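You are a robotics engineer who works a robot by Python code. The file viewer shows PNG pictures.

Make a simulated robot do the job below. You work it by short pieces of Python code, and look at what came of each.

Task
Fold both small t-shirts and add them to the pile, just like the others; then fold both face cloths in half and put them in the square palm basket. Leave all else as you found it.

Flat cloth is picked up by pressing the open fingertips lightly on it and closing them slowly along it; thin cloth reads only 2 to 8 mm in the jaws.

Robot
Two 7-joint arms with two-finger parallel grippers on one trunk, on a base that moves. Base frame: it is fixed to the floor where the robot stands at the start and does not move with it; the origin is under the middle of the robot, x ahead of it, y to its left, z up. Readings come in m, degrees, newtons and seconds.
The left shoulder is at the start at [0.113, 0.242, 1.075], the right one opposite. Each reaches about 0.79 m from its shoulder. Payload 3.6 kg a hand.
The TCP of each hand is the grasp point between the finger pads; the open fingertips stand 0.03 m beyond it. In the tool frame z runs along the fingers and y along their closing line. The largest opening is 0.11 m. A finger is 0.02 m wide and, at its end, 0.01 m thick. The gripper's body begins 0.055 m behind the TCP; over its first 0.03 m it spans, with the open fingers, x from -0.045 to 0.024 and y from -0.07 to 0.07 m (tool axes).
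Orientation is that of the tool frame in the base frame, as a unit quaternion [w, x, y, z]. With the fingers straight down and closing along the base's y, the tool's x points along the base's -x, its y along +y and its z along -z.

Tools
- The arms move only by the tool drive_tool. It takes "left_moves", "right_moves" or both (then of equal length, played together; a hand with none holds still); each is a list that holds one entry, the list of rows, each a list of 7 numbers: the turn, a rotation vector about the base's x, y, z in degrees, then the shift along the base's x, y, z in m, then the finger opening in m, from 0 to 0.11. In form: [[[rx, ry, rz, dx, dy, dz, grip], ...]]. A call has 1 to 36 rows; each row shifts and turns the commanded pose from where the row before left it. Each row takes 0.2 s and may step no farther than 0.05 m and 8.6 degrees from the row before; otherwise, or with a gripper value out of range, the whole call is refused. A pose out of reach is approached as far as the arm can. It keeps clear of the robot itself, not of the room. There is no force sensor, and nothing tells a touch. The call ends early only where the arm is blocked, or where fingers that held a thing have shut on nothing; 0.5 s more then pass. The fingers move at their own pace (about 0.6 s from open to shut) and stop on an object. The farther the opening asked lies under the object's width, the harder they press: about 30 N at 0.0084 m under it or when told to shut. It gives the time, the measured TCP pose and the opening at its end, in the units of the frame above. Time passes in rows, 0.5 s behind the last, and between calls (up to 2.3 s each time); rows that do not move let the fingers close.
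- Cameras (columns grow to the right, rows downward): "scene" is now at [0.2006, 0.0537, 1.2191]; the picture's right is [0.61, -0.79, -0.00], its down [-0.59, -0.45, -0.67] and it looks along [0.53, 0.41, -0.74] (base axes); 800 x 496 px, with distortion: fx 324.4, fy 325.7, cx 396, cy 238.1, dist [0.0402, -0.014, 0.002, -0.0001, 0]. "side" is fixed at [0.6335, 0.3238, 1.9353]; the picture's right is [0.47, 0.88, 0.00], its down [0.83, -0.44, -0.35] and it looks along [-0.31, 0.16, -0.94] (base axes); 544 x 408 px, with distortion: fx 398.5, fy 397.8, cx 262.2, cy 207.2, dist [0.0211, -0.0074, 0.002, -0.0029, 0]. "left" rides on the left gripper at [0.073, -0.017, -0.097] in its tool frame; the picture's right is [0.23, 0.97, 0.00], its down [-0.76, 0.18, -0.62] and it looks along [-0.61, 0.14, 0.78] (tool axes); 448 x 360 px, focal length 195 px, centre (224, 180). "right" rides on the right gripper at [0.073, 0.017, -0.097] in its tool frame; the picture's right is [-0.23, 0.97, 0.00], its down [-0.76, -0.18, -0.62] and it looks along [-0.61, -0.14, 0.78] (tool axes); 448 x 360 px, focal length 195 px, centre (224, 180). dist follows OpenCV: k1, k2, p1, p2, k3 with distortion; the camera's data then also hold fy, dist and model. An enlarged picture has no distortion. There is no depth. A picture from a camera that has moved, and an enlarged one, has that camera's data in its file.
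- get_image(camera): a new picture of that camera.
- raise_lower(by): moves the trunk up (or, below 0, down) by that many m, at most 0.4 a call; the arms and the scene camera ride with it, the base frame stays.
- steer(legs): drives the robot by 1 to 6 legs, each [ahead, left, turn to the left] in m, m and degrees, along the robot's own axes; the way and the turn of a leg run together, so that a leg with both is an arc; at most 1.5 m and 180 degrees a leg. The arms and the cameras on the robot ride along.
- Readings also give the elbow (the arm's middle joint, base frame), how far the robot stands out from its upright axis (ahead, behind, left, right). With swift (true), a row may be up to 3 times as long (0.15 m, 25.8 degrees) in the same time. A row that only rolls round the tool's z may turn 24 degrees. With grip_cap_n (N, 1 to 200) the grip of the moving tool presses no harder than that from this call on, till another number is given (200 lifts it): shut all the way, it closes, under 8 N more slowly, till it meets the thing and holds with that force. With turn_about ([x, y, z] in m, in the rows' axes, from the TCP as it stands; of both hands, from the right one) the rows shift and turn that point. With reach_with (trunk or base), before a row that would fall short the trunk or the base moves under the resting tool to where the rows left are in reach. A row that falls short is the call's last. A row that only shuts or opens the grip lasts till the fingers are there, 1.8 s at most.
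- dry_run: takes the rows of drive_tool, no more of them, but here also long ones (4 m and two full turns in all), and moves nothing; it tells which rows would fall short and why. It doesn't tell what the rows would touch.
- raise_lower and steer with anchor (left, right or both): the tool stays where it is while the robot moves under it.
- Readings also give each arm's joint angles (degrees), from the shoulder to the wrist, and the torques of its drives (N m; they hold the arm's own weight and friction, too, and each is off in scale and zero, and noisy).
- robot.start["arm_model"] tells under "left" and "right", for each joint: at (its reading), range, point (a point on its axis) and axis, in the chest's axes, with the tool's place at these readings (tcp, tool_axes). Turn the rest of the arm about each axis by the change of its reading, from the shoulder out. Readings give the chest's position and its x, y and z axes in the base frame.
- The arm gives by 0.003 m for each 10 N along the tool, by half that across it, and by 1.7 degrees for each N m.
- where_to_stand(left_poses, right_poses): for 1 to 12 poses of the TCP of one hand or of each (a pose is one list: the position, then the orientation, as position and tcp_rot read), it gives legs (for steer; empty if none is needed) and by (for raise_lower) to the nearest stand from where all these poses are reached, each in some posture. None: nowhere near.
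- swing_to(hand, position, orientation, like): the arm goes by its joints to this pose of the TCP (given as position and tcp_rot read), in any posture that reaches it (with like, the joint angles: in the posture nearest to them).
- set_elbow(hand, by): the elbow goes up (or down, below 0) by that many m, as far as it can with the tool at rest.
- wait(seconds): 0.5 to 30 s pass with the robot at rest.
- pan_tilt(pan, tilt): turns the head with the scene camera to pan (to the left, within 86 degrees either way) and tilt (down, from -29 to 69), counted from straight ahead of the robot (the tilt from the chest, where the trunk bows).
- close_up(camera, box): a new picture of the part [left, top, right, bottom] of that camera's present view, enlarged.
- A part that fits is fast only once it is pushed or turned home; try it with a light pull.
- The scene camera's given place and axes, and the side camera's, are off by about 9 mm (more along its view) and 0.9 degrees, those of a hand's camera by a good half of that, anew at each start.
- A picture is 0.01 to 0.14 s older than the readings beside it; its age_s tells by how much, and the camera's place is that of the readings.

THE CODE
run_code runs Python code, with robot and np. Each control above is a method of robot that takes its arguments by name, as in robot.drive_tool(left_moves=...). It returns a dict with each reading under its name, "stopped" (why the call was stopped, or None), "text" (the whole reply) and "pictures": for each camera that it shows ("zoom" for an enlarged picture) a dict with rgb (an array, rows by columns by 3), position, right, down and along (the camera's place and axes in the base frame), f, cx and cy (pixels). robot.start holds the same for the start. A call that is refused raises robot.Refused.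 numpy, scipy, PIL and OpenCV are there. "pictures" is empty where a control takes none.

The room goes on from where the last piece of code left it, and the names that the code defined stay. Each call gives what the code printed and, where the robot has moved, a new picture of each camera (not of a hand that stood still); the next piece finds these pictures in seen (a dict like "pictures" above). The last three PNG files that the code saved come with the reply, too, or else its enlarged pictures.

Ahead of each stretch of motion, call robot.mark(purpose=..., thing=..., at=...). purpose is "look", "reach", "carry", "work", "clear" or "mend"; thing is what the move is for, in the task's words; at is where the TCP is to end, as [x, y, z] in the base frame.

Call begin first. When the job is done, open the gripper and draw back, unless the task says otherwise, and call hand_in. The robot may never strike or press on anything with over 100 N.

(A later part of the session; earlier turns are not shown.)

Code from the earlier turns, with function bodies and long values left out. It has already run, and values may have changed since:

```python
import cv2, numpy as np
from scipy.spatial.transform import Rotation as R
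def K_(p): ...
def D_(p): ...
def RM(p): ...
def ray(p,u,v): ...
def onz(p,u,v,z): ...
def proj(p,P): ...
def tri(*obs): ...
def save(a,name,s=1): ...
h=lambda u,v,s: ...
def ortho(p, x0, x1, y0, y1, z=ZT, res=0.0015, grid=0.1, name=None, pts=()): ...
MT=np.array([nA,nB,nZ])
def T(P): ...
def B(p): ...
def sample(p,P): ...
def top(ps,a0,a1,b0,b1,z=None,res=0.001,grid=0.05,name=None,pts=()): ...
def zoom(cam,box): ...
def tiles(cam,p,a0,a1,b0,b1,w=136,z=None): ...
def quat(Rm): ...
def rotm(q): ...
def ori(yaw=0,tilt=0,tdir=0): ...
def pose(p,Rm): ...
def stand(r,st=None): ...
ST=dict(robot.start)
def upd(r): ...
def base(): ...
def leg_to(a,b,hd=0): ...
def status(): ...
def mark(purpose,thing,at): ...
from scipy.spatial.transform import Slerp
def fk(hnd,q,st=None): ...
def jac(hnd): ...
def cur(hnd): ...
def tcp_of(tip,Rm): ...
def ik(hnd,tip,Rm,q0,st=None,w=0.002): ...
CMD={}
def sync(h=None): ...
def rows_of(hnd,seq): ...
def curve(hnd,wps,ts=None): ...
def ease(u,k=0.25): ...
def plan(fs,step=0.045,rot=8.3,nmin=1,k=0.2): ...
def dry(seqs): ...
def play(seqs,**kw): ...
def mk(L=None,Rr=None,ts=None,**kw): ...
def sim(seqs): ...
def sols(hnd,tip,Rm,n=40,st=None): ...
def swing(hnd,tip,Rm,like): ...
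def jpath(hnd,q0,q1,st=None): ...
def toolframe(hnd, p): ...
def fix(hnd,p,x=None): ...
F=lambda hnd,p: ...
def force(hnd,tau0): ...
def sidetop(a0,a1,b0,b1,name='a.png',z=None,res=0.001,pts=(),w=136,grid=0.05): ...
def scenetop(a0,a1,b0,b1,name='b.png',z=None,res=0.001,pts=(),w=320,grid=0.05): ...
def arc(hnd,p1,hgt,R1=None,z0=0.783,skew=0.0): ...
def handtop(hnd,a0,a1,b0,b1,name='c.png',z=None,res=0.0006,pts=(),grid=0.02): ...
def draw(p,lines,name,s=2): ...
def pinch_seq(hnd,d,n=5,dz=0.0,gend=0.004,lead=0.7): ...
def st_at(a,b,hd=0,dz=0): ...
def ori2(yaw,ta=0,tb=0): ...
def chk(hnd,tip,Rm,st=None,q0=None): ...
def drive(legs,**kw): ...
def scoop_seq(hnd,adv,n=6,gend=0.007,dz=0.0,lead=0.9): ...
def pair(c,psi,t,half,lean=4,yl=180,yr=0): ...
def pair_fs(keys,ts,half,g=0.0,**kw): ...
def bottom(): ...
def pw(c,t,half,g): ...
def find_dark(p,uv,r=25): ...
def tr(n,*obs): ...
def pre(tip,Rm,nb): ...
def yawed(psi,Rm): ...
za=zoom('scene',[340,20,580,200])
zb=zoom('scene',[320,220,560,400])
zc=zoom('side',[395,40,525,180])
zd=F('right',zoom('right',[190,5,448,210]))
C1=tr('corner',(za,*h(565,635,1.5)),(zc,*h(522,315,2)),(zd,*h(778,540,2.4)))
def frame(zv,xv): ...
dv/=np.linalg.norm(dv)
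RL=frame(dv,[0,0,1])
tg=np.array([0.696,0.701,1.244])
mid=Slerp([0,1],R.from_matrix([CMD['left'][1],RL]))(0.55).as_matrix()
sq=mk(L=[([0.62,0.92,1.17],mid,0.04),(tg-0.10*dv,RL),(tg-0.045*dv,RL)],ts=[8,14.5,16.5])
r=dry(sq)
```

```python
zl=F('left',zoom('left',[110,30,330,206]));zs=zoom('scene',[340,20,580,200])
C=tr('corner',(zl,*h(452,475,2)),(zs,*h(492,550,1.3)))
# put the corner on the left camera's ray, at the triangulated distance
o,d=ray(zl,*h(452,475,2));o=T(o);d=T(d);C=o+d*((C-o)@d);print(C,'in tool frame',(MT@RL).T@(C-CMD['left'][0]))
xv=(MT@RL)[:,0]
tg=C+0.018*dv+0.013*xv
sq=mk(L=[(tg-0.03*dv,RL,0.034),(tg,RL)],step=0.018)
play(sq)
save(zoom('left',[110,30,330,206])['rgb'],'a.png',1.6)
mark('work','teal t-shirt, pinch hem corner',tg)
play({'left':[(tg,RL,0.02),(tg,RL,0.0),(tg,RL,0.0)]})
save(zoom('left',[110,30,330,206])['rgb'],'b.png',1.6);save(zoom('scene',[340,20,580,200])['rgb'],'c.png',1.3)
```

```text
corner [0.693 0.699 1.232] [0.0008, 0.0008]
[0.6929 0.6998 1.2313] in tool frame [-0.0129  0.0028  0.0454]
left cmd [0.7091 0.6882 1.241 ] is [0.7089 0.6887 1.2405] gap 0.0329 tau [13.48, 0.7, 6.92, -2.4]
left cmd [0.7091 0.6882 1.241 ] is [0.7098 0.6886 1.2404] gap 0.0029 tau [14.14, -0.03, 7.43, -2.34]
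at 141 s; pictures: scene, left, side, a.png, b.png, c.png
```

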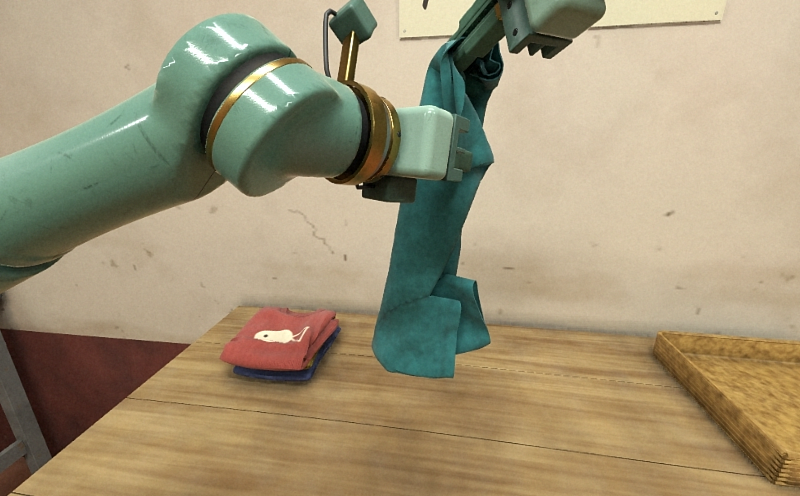

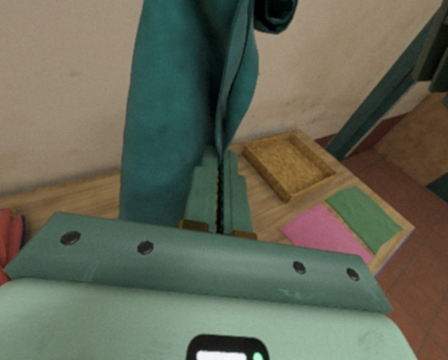

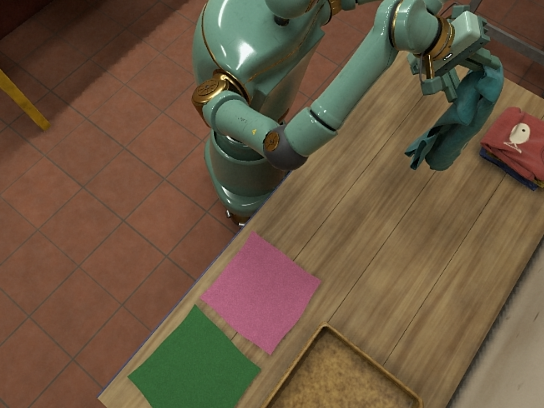

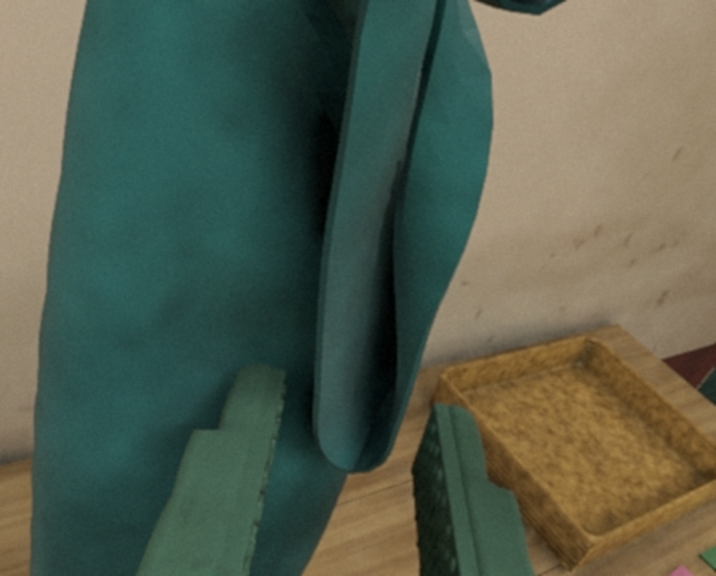

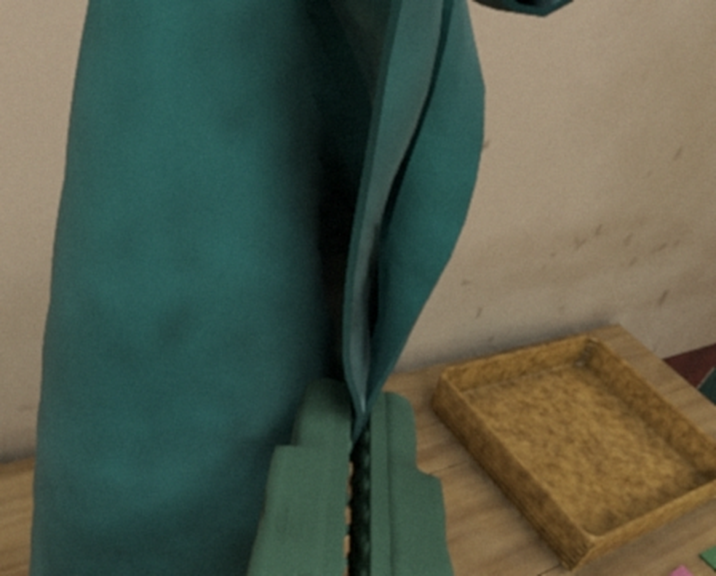

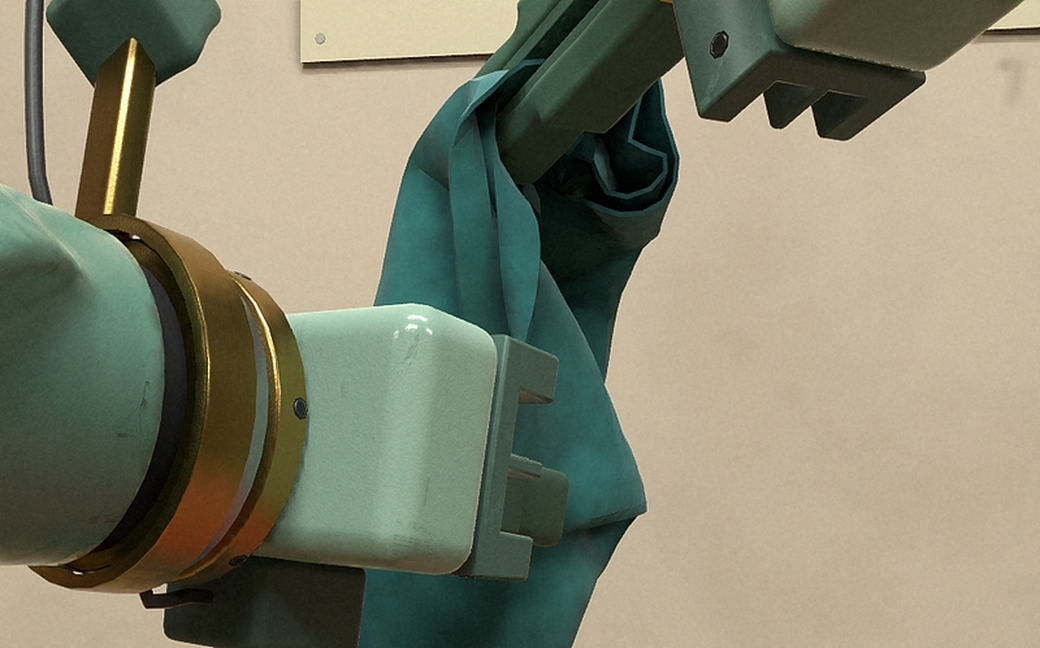

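```python
RL2=frame([0.62,-0.45,-0.64],[0.52,-0.37,0.77])
sq=mk(L=[([0.688,0.745,1.275],Slerp([0,1],R.from_matrix([RL,RL2]))(0.45).as_matrix()),([0.685,0.778,1.35],RL2)],Rr=[([0.731,0.70,1.335],),([0.735,0.70,1.315],)],ts=[1,2],step=0.03)
r=dry(sq)
if 'every row' in r['text']:
    mark('work','teal t-shirt, hang it from its hem corner',[0.67,0.79,1.37])
    play(sq)
    save(zoom('scene',[280,0,600,240])['rgb'],'a.png',1.3)
```

```text
8 rows: every row is in reach
left cmd [0.685 0.778 1.35 ] is [0.6849 0.7785 1.35  ] gap 0.0029 tau [13.41, -0.57, 4.58, -2.96]
right cmd [0.735 0.7   1.315] is [0.7357 0.7006 1.3146] gap 0.0043 tau [19.13, 0.88, 5.14, -1.4]
at 143 s; pictures: scene, right, left, side, a.png
```

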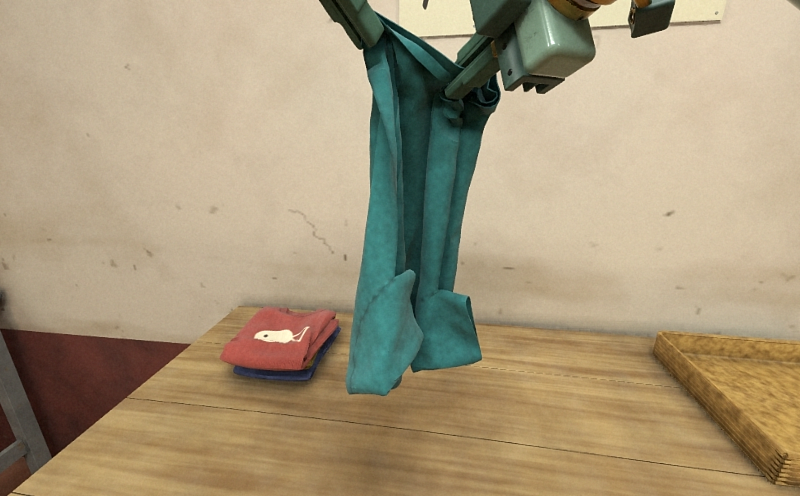

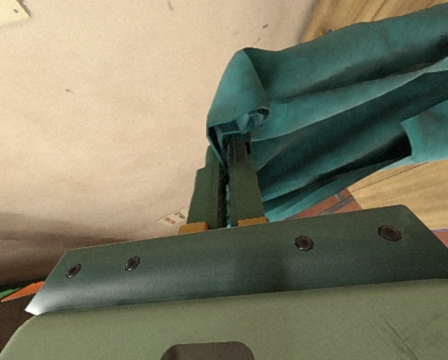

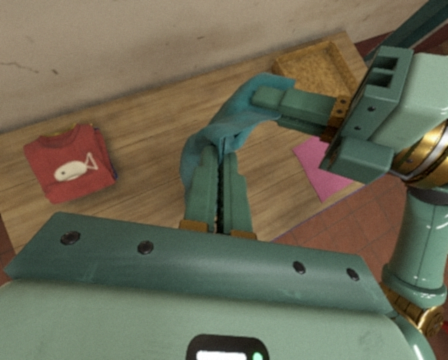

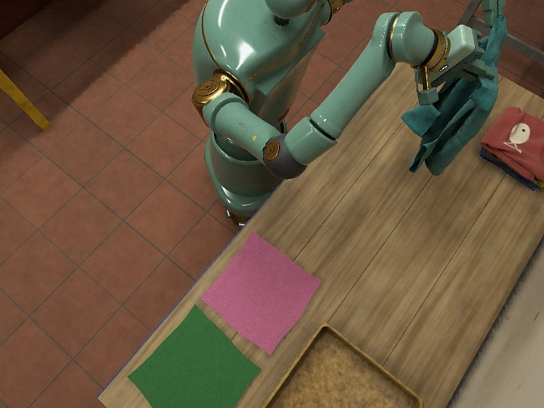

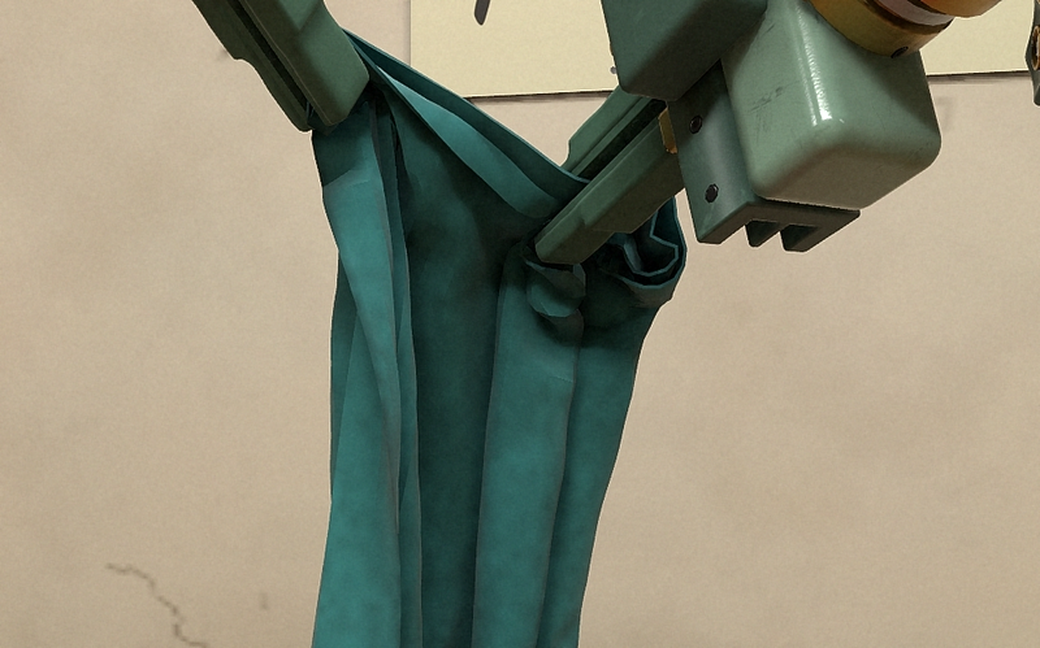

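```python
RR=CMD['right'][1];zv=(MT@RR)[:,2];p=CMD['right'][0]
mark('clear','teal t-shirt, hem',p-0.14*zv+[0,0,-0.1])
RR2=yawed(-55,ori2(180,0,55))
sq=mk(Rr=[(p+[0,0,-0.005],None,0.035),(p-0.05*zv+[0,0,-0.04],None,0.04),(p-0.11*zv+[0,-0.04,-0.12],RR2,0.04)],ts=[2,4,7],step=0.04,k=0.1,nmin=8)
r=dry(sq)
if 'every row' in r['text']:
    play(sq);status()
    save(zoom('scene',[230,0,530,250])['rgb'],'a.png',1.4);save(zoom('scene',[230,220,530,470])['rgb'],'b.png',1.4)
```

```text
8 rows: every row is in reach
right cmd [0.6527 0.6024 1.2397] is [0.6531 0.6028 1.2397] gap 0.0404 tau [15.83, -2.16, 4.72, -2.16]
t 145.4 base [0.1278 0.6934 0.2   ] chest [0.2198 0.6927 1.0809]
left tcp [0.6664 0.7917 1.3691] tip [0.685  0.7782 1.3499] z [ 0.62 -0.45 -0.64] y [-0.58 -0.81  0.01] gap 0.0029
   q [149.7, 27.0, -74.6, 71.7, -108.1, 103.6, -10.9] tau [13.37, -0.82, 5.31, -2.51, -0.28, -0.6, 0.03] elbow [0.44  1.051 1.286]
right tcp [0.633  0.5886 1.2568] tip [0.6531 0.6028 1.2397] z [ 0.67  0.47 -0.57] y [-0.47 -0.33 -0.82] gap 0.0404
   q [129.3, 40.2, -60.1, 109.1, 119.0, -99.5, -18.6] tau [15.83, -2.16, 4.72, -2.16, -0.26, 0.06, -0.03] elbow [0.465 0.269 1.194]
at 146 s; pictures: scene, right, side, a.png, b.png
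```

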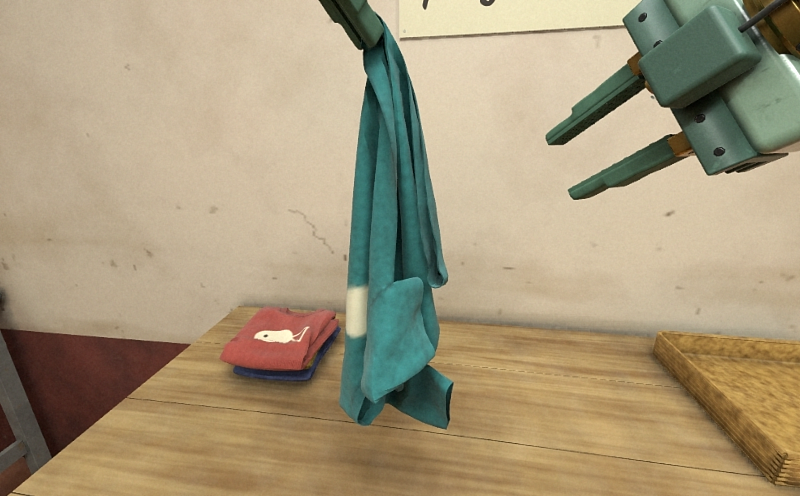

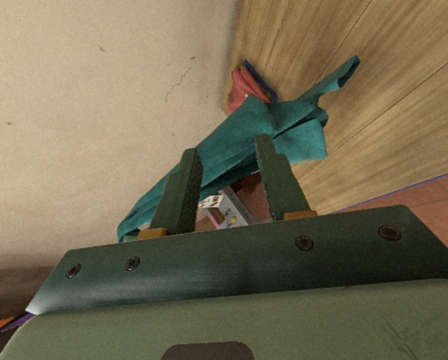

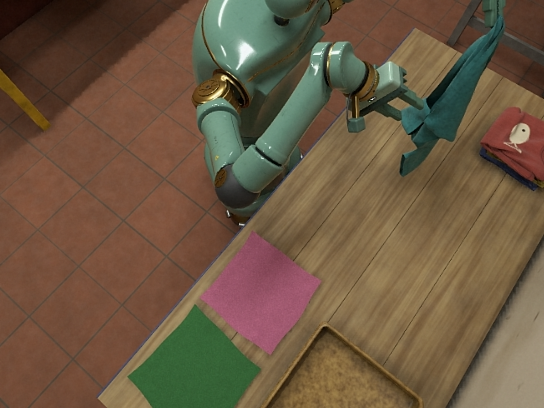

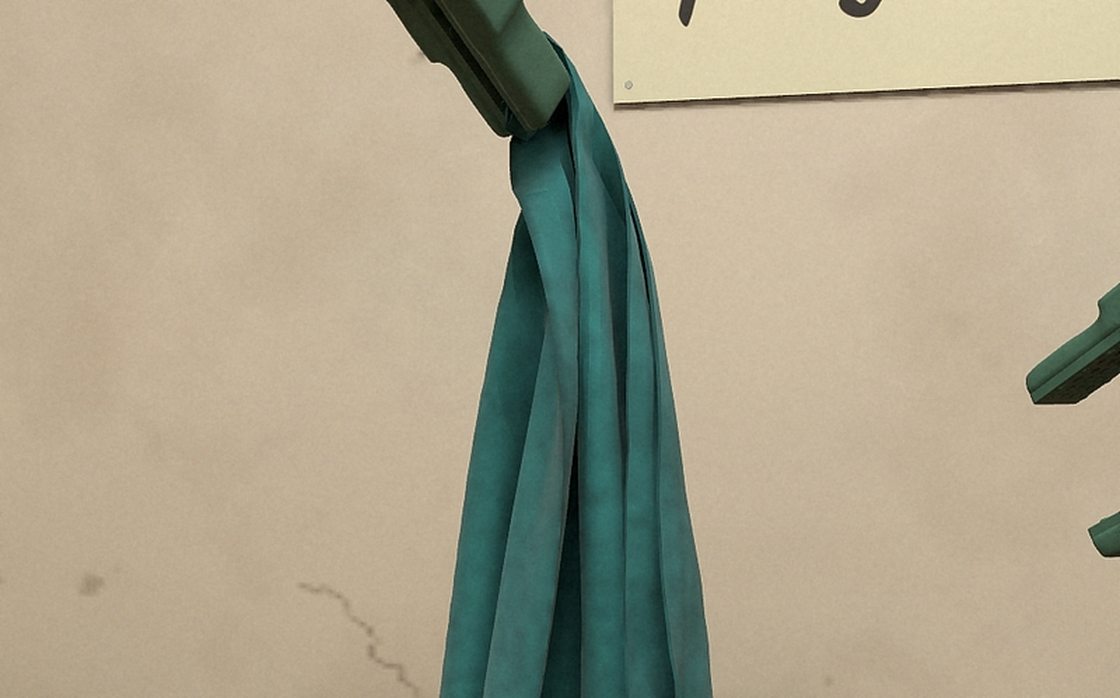

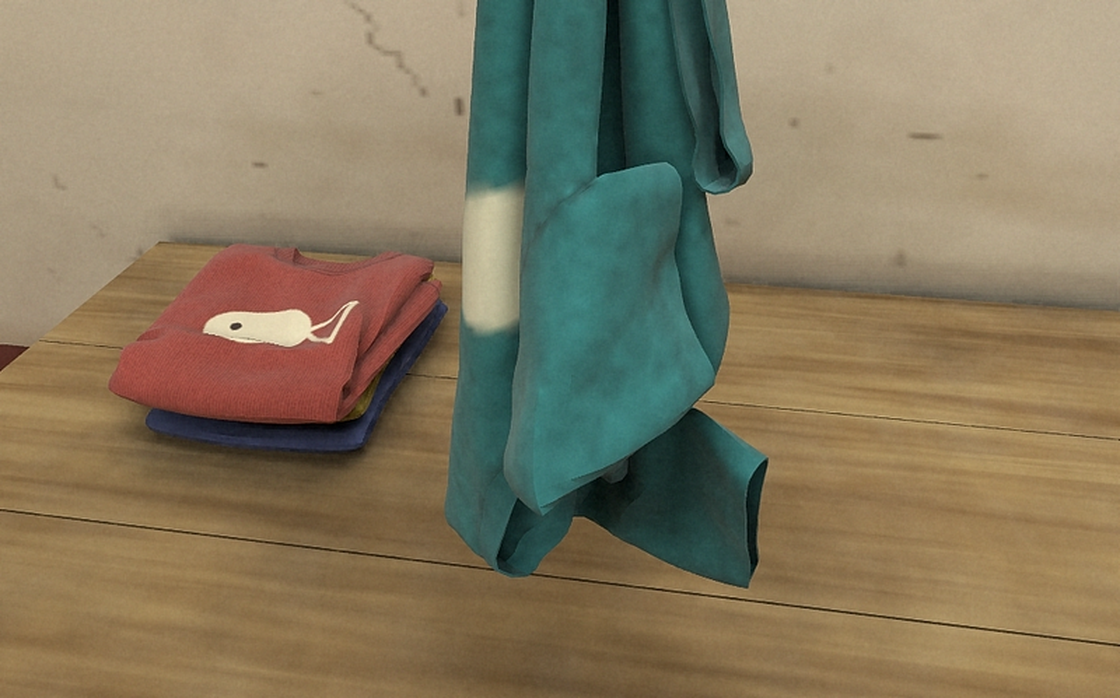

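```python
zs=zoom('scene',[380,200,520,320]);save(zs['rgb'],'a.png',1.3)
zc=zoom('side',[385,60,505,185]);save(zc['rgb'],'b.png',2)
zr=F('right',zoom('right',[150,40,380,225]));save(zr['rgb'],'c.png',2)
```

```text
at 149 s; pictures: a.png, b.png, c.png
```

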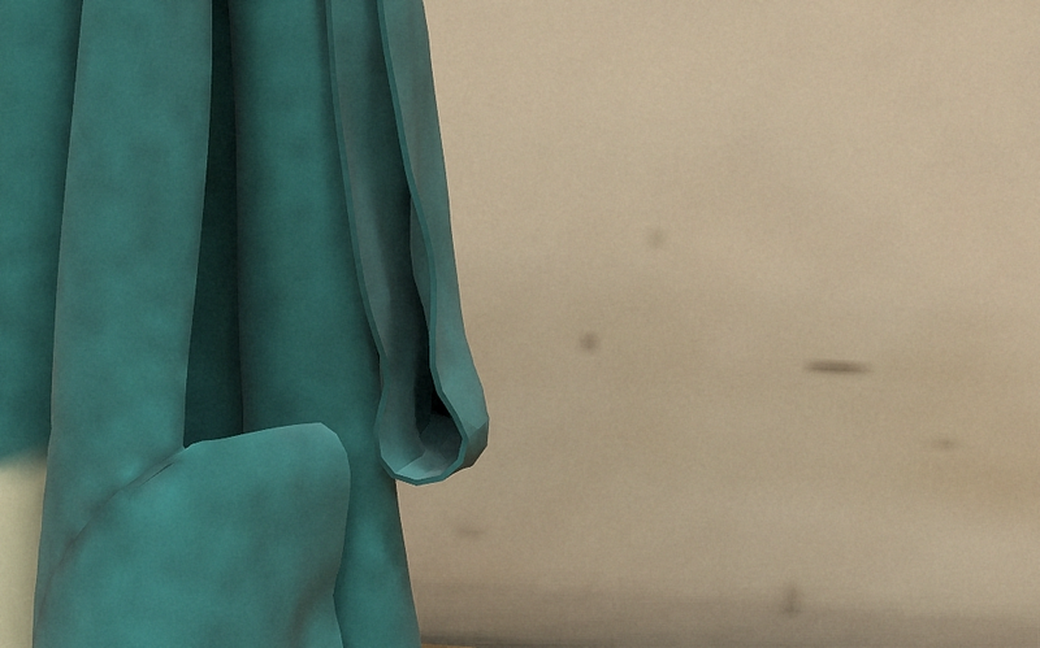

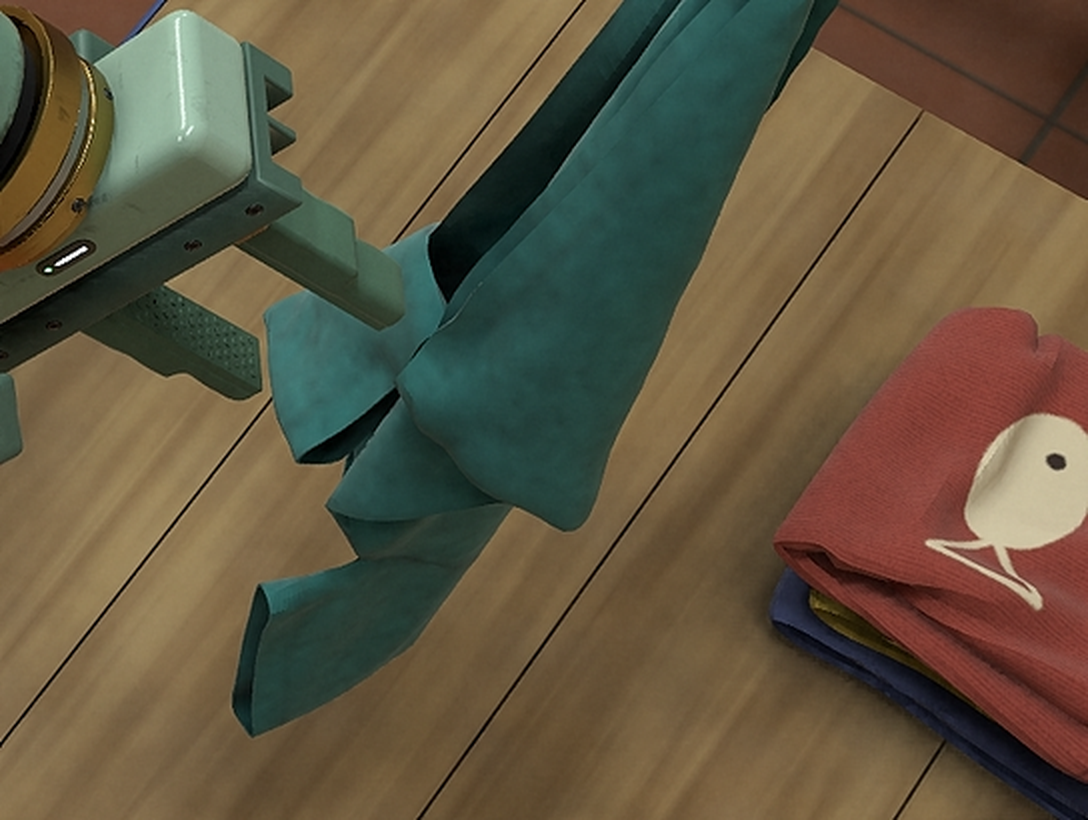

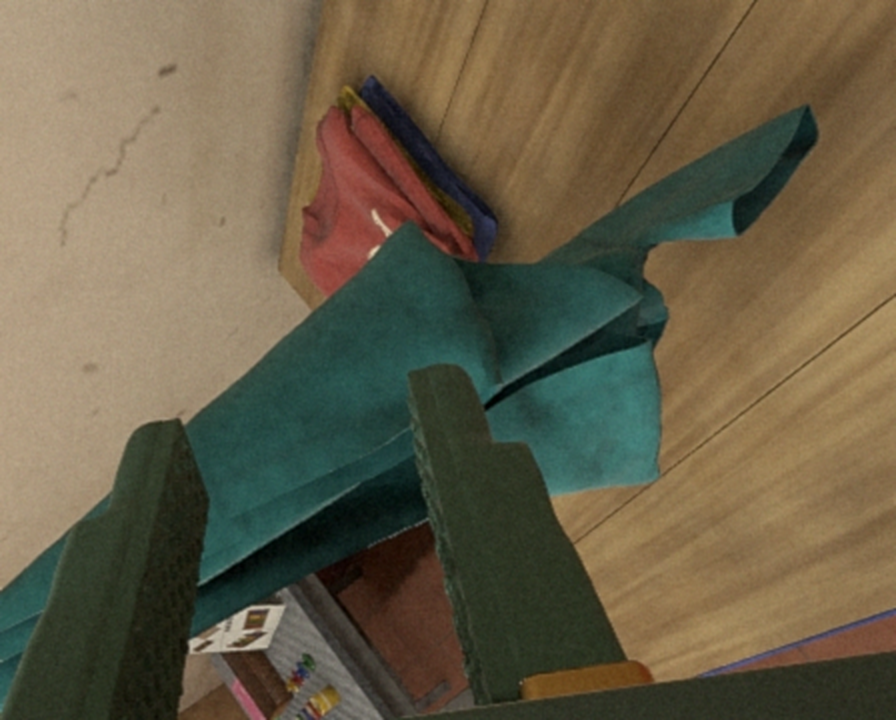

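```python
C2=tr('corner',(zs,*h(425,484,1.3)),(zc,*h(398,385,2)),(zr,*h(497,390,2)))
Sm=tr('seam bend',(zc,*h(575,530,2)),(zr,*h(410,222,2)))
tr('near sleeve inner',(zs,*h(335,428,1.3)),(zc,*h(266,312,2)))
tr('far sleeve tip',(zc,*h(252,736,2)),(zr,*h(808,106,2)))
print(np.linalg.norm(C2-CMD['left'][0]))
qR=np.array(ST['right_joint angles'],float)
for dv2 in([0.95,0.1,-0.3],[0.85,0.4,-0.3],[0.7,0.6,-0.35]):
  for sx in(1,-1):
    Rm=frame(dv2,[0,0,sx]);print(dv2,sx,round(np.degrees(R.from_matrix(Rm@CMD['right'][1].T).magnitude())))
    q=qR.copy();sl=Slerp([0,1],R.from_matrix([CMD['right'][1],Rm]))
    for s in np.linspace(0.1,1,10): q,e=ik('right',CMD['right'][0]*(1-s)+C2*s,sl(s).as_matrix(),q)
    print('  ',q.round(0),round(e,2),T(fk('right',q)[2][3]).round(2))
```

```text
corner [0.676 0.711 1.11 ] [0.0029, 0.0042, 0.0021]
seam bend [0.759 0.715 1.083] [0.0008, 0.0008]
near sleeve inner [0.628 0.711 1.131] [0.0209, 0.0209]
far sleeve tip [0.711 0.7   0.868] [0.0021, 0.0021]
0.24939550423748044
[0.95, 0.1, -0.3] 1 82
   [ 127.   14.  -89.  122.   83. -122.  -39.] 0.0 [0.53 0.41 1.19]
[0.95, 0.1, -0.3] -1 106
   [ 122.   13.  -85.  122.   83. -127.  140.] 0.0 [0.53 0.41 1.17]
[0.85, 0.4, -0.3] 1 87
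   [113.  26. -77. 128.  66. -99. -72.] 0.0 [0.53 0.34 1.13]
[0.85, 0.4, -0.3] -1 96
   [ 108.   25.  -72.  128.   66. -103.  106.] 0.0 [0.53 0.35 1.1 ]
[0.7, 0.6, -0.35] 1 94
   [ 103.   32.  -64.  125.   71.  -81. -101.] 0.0 [0.52 0.31 1.08]
[0.7, 0.6, -0.35] -1 88
   [104.  32. -66. 125.  70. -79.  79.] 0.0 [0.52 0.31 1.08]
at 149 s; pictures: none, as the robot has not moved
```

```python
tr('near sleeve inner',(zr,*h(658,478,2)),(zc,*h(266,312,2)))
tr('near sleeve tip',(zr,*h(648,342,2)),(zc,*h(298,462,2)))
dv=np.array([0.80,0.52,-0.28]);dv/=np.linalg.norm(dv)
RR=frame(dv,[0,0,-1]);xv=(MT@RR)[:,0]
tg=C2-0.013*xv
sq=mk(Rr=[(tg-0.09*dv+[0,0,0.01],RR,0.04),(tg-0.045*dv,RR)],ts=[10,12.5])
r=dry(sq);sim(sq)
if 'every row' in r['text']:
    mark('reach','teal t-shirt, second hem corner',tg)
    play(sq);status()
    zr=F('right',zoom('right',[110,30,330,206]));save(zr['rgb'],'a.png',2);zs=zoom('scene',[350,190,590,370]);save(zs['rgb'],'b.png',1.3)
```

```text
near sleeve inner [0.614 0.76  1.037] [0.0002, 0.0002]
near sleeve tip [0.66  0.713 1.034] [0.0024, 0.0024]
18 rows: every row is in reach
right 3 [128.  44. -61. 117. 115. -93.   1.] 0.0 elbow [0.46 0.25 1.19]
right 7 [126.  46. -63. 130. 101. -84.  41.] 0.0 elbow [0.45 0.24 1.17]
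right 11 [122.  42. -67. 139.  84. -87.  87.] 0.0 elbow [0.47 0.26 1.16]
right 15 [116.  36. -71. 136.  72. -90. 101.] 0.0 elbow [0.5  0.29 1.14]
right 17 [115.  35. -72. 135.  70. -89. 100.] 0.0 elbow [0.5  0.29 1.13]
right cmd [0.6427 0.6891 1.1352] is [0.6433 0.6895 1.135 ] gap 0.0404 tau [15.23, -0.59, 5.77, -1.55]
t 153.6 base [0.1278 0.6934 0.2   ] chest [0.2198 0.6927 1.0809]
left tcp [0.6662 0.7917 1.3691] tip [0.6849 0.7782 1.3499] z [ 0.62 -0.45 -0.64] y [-0.58 -0.81  0.  ] gap 0.0029
   q [149.7, 26.9, -74.6, 71.7, -108.1, 103.6, -10.9] tau [12.14, 0.14, 5.19, -2.55, -0.21, -0.71, 0.04] elbow [0.44  1.051 1.286]
right tcp [0.6191 0.6738 1.1435] tip [0.6433 0.6895 1.135 ] z [ 0.8   0.52 -0.28] y [-0.55  0.84 -0.  ] gap 0.0404
   q [116.8, 35.4, -73.4, 134.7, 69.6, -87.7, 100.3] tau [15.23, -0.59, 5.77, -1.55, -0.58, -0.11, 0.0] elbow [0.501 0.293 1.14 ]
at 154 s; pictures: scene, right, side, a.png, b.png
```

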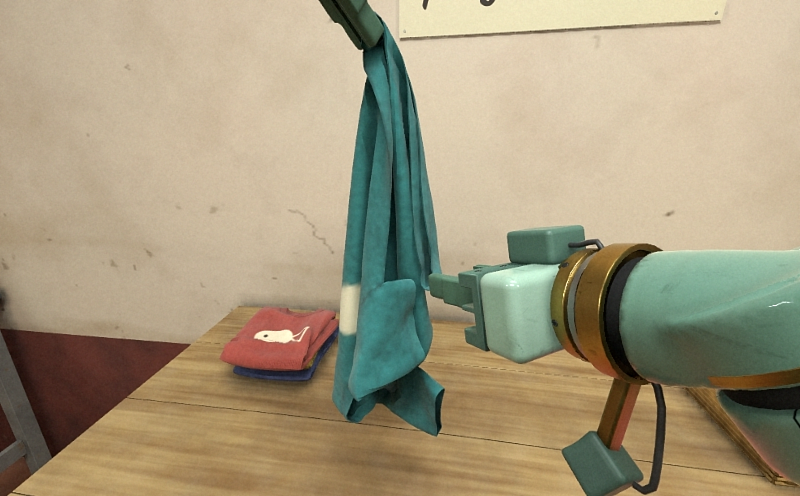

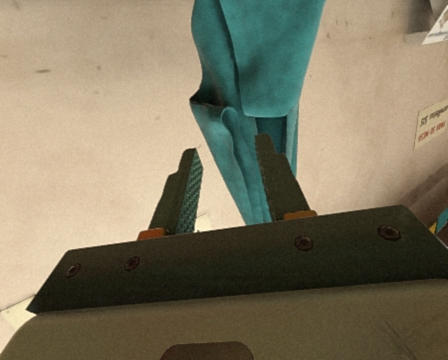

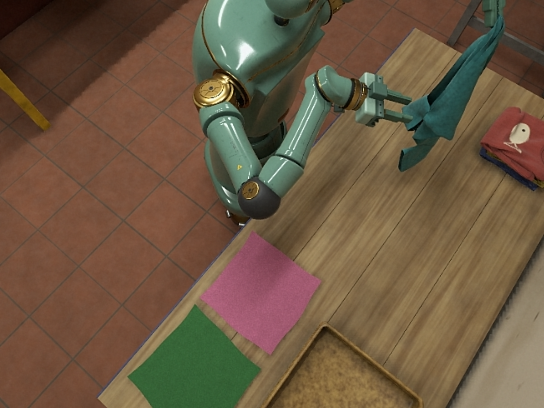

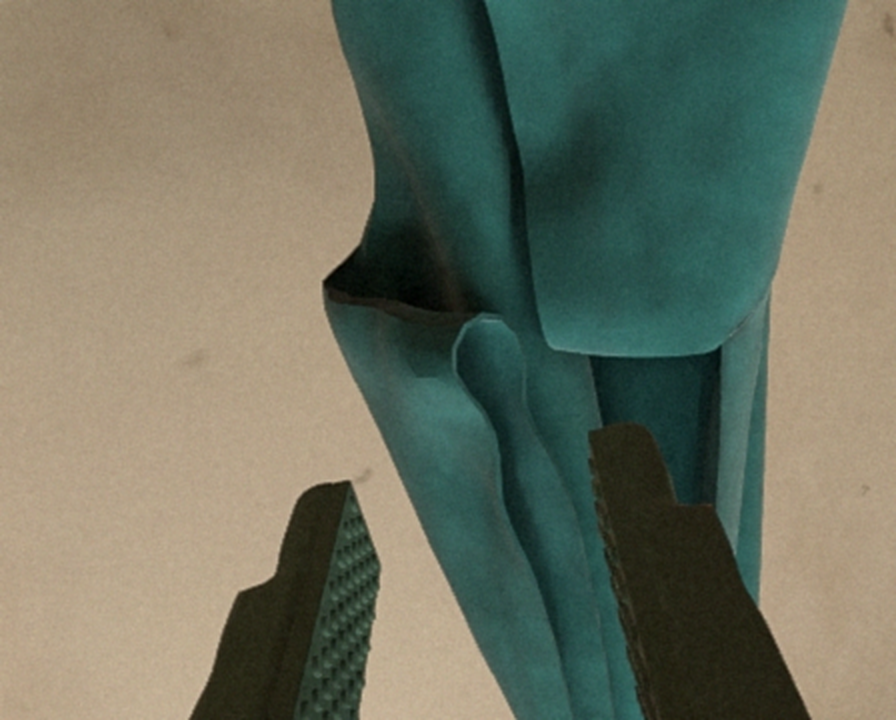

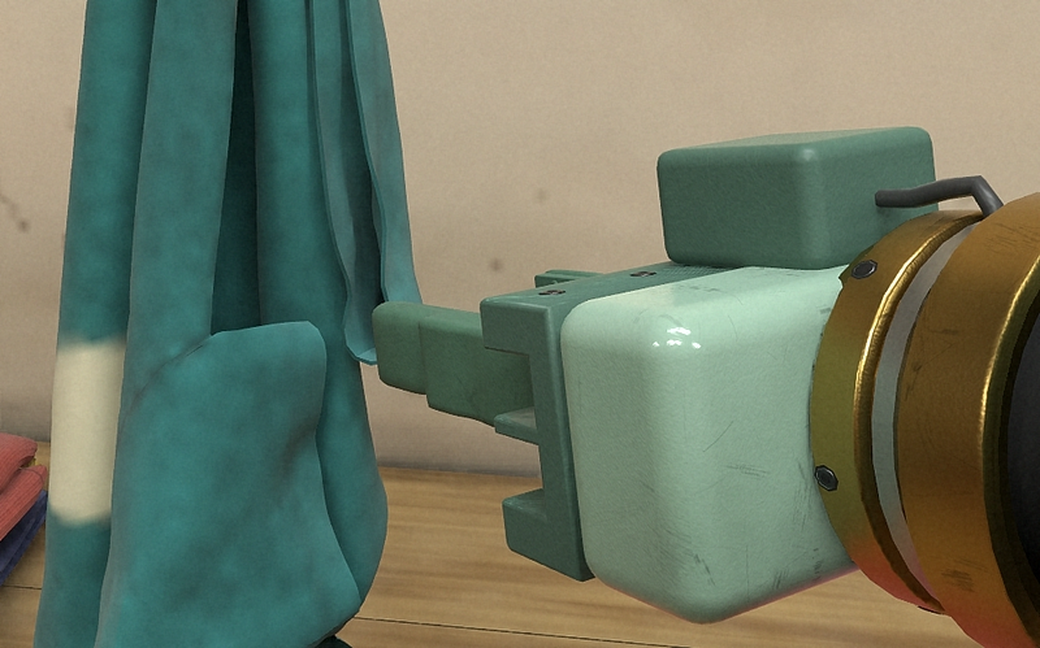

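```python
zr=F('right',zoom('right',[110,30,330,206]));save(zr['rgb'],'a.png',2);zs=zoom('scene',[350,190,590,370]);save(zs['rgb'],'b.png',1.3)
zc=zoom('side',[385,90,465,150]);save(zc['rgb'],'c.png',1.6)
```

```text
at 154 s; pictures: a.png, b.png, c.png
```

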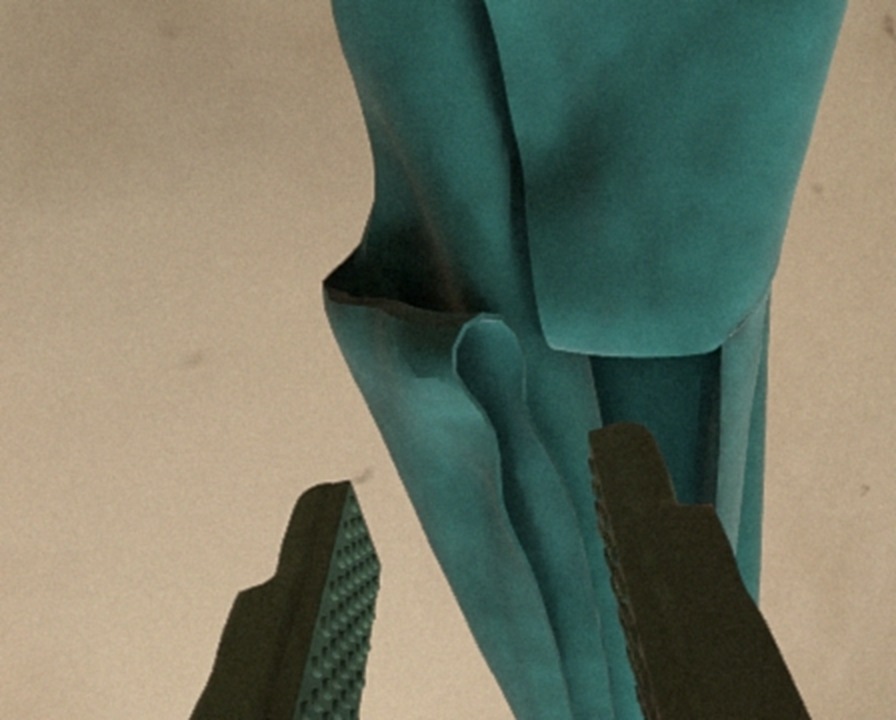

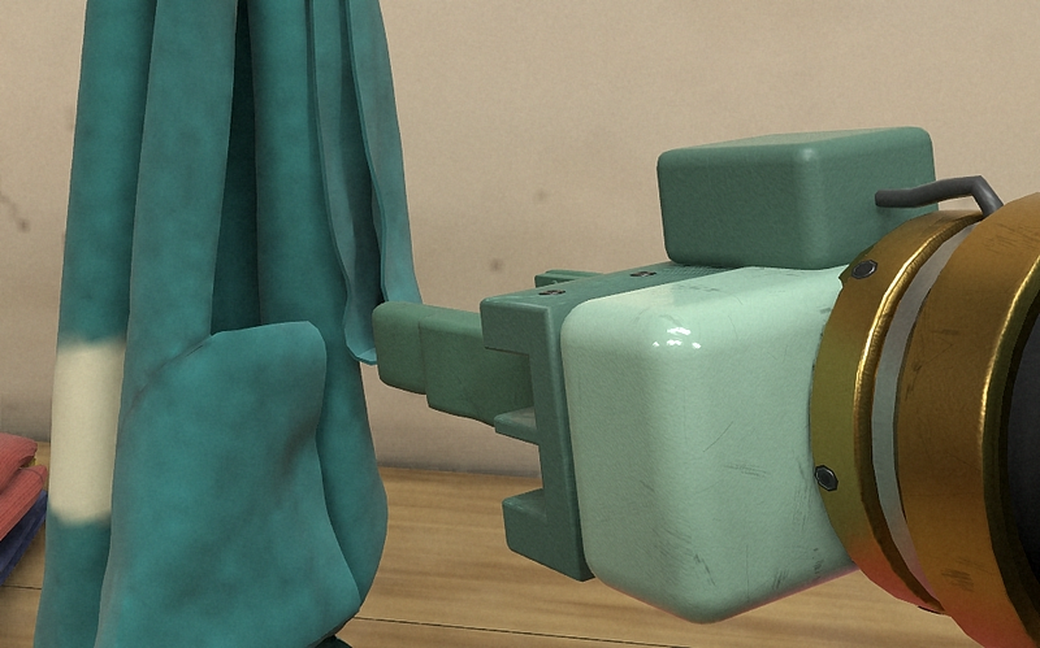

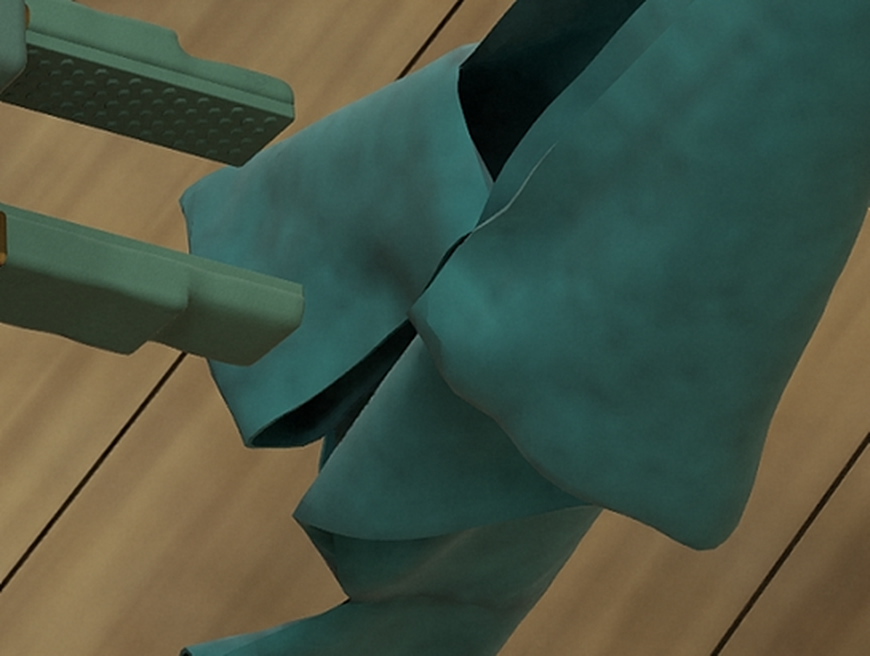

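```python
C=tr('corner',(zr,*h(488,318,2)),(zs,*h(368,362,1.3)),(zc,*h(412,320,1.6)))
o,d=ray(zr,*h(488,318,2));o=T(o);d=T(d);C=o+d*((C-o)@d);print(C,(MT@RR).T@(C-CMD['right'][0]))
dv=np.array([0.88,0.38,-0.28]);dv/=np.linalg.norm(dv);RR=frame(dv,[0,0,-1]);xv=(MT@RR)[:,0];yv=(MT@RR)[:,1]
tg=C+0.02*dv-0.014*xv-0.004*yv
sq=mk(Rr=[(tg-0.035*dv,RR,0.038),(tg,RR)],step=0.018)
r=dry(sq)
if 'every row' in r['text']:
    play(sq)
    save(zoom('right',[110,30,330,206])['rgb'],'a.png',1.6)
    mark('work','teal t-shirt, pinch second hem corner',tg)
    play({'right':[(tg,RR,0.022),(tg,RR,0.0),(tg,RR,0.0)]})
    save(zoom('right',[110,30,330,206])['rgb'],'b.png',1.6);save(zoom('side',[385,90,465,150])['rgb'],'c.png',1.5)
```

```text
corner [0.678 0.716 1.106] [0.0023, 0.0047, 0.0059]
[0.6772 0.7177 1.1057] [0.0157 0.0051 0.051 ]
7 rows: every row is in reach
right cmd [0.7    0.7232 1.1136] is [0.7007 0.7232 1.1131] gap 0.0374 tau [17.16, 1.0, 5.99, -1.0]
right cmd [0.7    0.7232 1.1136] is [0.7007 0.7231 1.1136] gap 0.0039 tau [17.8, 0.5, 5.87, -1.12]
at 161 s; pictures: scene, right, side, a.png, b.png, c.png
```

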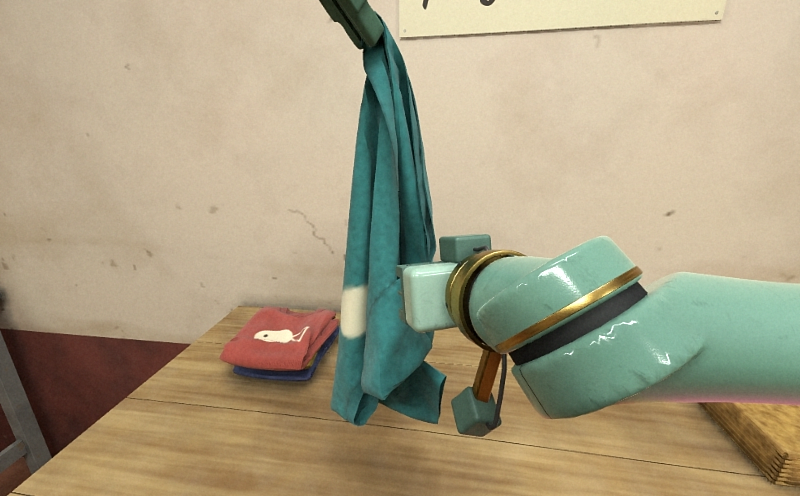

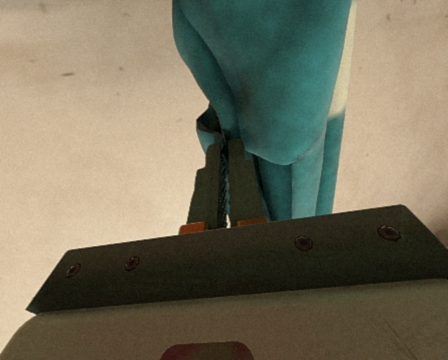

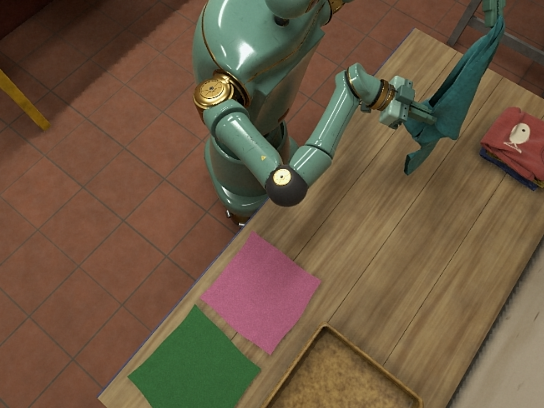

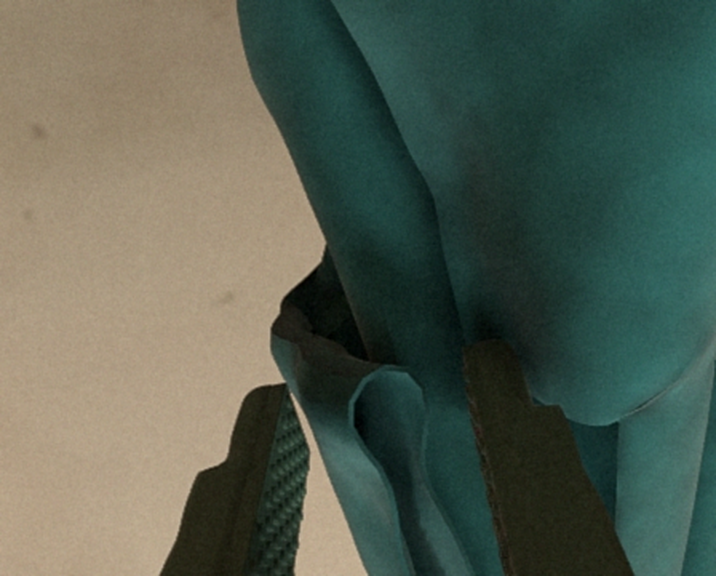

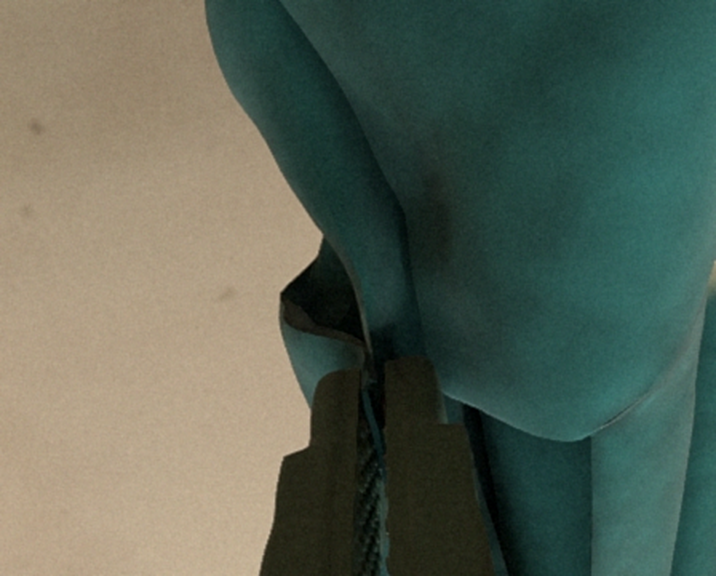

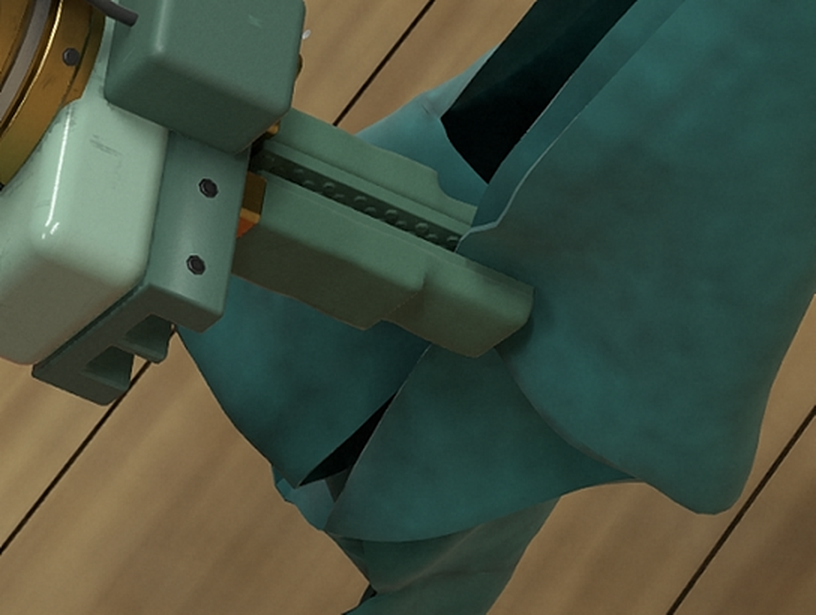

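```python
RH=frame([0.77,0,-0.64],[0,-1,0])
def two(c0,e0,c1,e1,d0,d1,RL1,RR1):
    sl=Slerp([0,1],R.from_matrix([CMD['left'][1],RL1]));sr=Slerp([0,1],R.from_matrix([CMD['right'][1],RR1]))
    e0=np.array(e0)/np.linalg.norm(e0);e1=np.array(e1)/np.linalg.norm(e1);om=np.arccos(np.clip(e0@e1,-1,1))
    def mkf(sg,slr):
        def f(s):
            e=(np.sin((1-s)*om)*e0+np.sin(s*om)*e1)/np.sin(om) if om>1e-4 else e0
            return np.array(c0)*(1-s)+np.array(c1)*s+sg*e*(d0*(1-s)+d1*s)/2,slr(np.clip(s,0,1)).as_matrix(),0.0
        return f
    return {'left':mkf(1,sl),'right':mkf(-1,sr)}
def now2():
    a,b=CMD['left'][0],CMD['right'][0];return (a+b)/2,a-b,np.linalg.norm(a-b)
c0,e0,d0=now2()
sq=plan(two(c0,e0,[0.74,0.70,1.29],[0,1,0],d0,0.24,RH,RH),step=0.035)
r=dry(sq)
if 'every row' in r['text']:
    mark('work','teal t-shirt, spread it by its hem',[0.72,0.58,1.31])
    play(sq);status()
    zs=zoom('scene',[200,30,680,440]);save(zs['rgb'],'a.png',1.6)
```

```text
13 rows: every row is in reach
left cmd [0.74 0.82 1.29] is [0.7401 0.8203 1.2899] gap 0.0029 tau [13.11, -0.72, 6.12, -4.07]
right cmd [0.74 0.58 1.29] is [0.7407 0.5797 1.29  ] gap 0.0039 tau [17.86, 0.77, 4.38, -1.95]
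t 164.4 base [0.1278 0.6934 0.2   ] chest [0.22   0.6928 1.0804]
left tcp [0.7171 0.8203 1.3091] tip [0.7401 0.8203 1.2899] z [ 0.77 -0.   -0.64] y [-0.64  0.   -0.77] gap 0.0029
   q [155.9, 24.5, -96.2, 79.3, -119.8, 101.5, -66.9] tau [13.11, -0.72, 6.12, -4.07, -0.45, -0.47, 0.05] elbow [0.427 1.038 1.303]
right tcp [0.7177 0.5797 1.3092] tip [0.7407 0.5797 1.29  ] z [ 0.77  0.   -0.64] y [-0.64 -0.   -0.77] gap 0.0039
   q [144.1, 21.7, -77.3, 78.2, 117.8, -118.2, 4.4] tau [17.86, 0.77, 4.38, -1.95, -0.47, -0.03, -0.07] elbow [0.468 0.363 1.27 ]
at 164 s; pictures: scene, right, left, side, a.png
```

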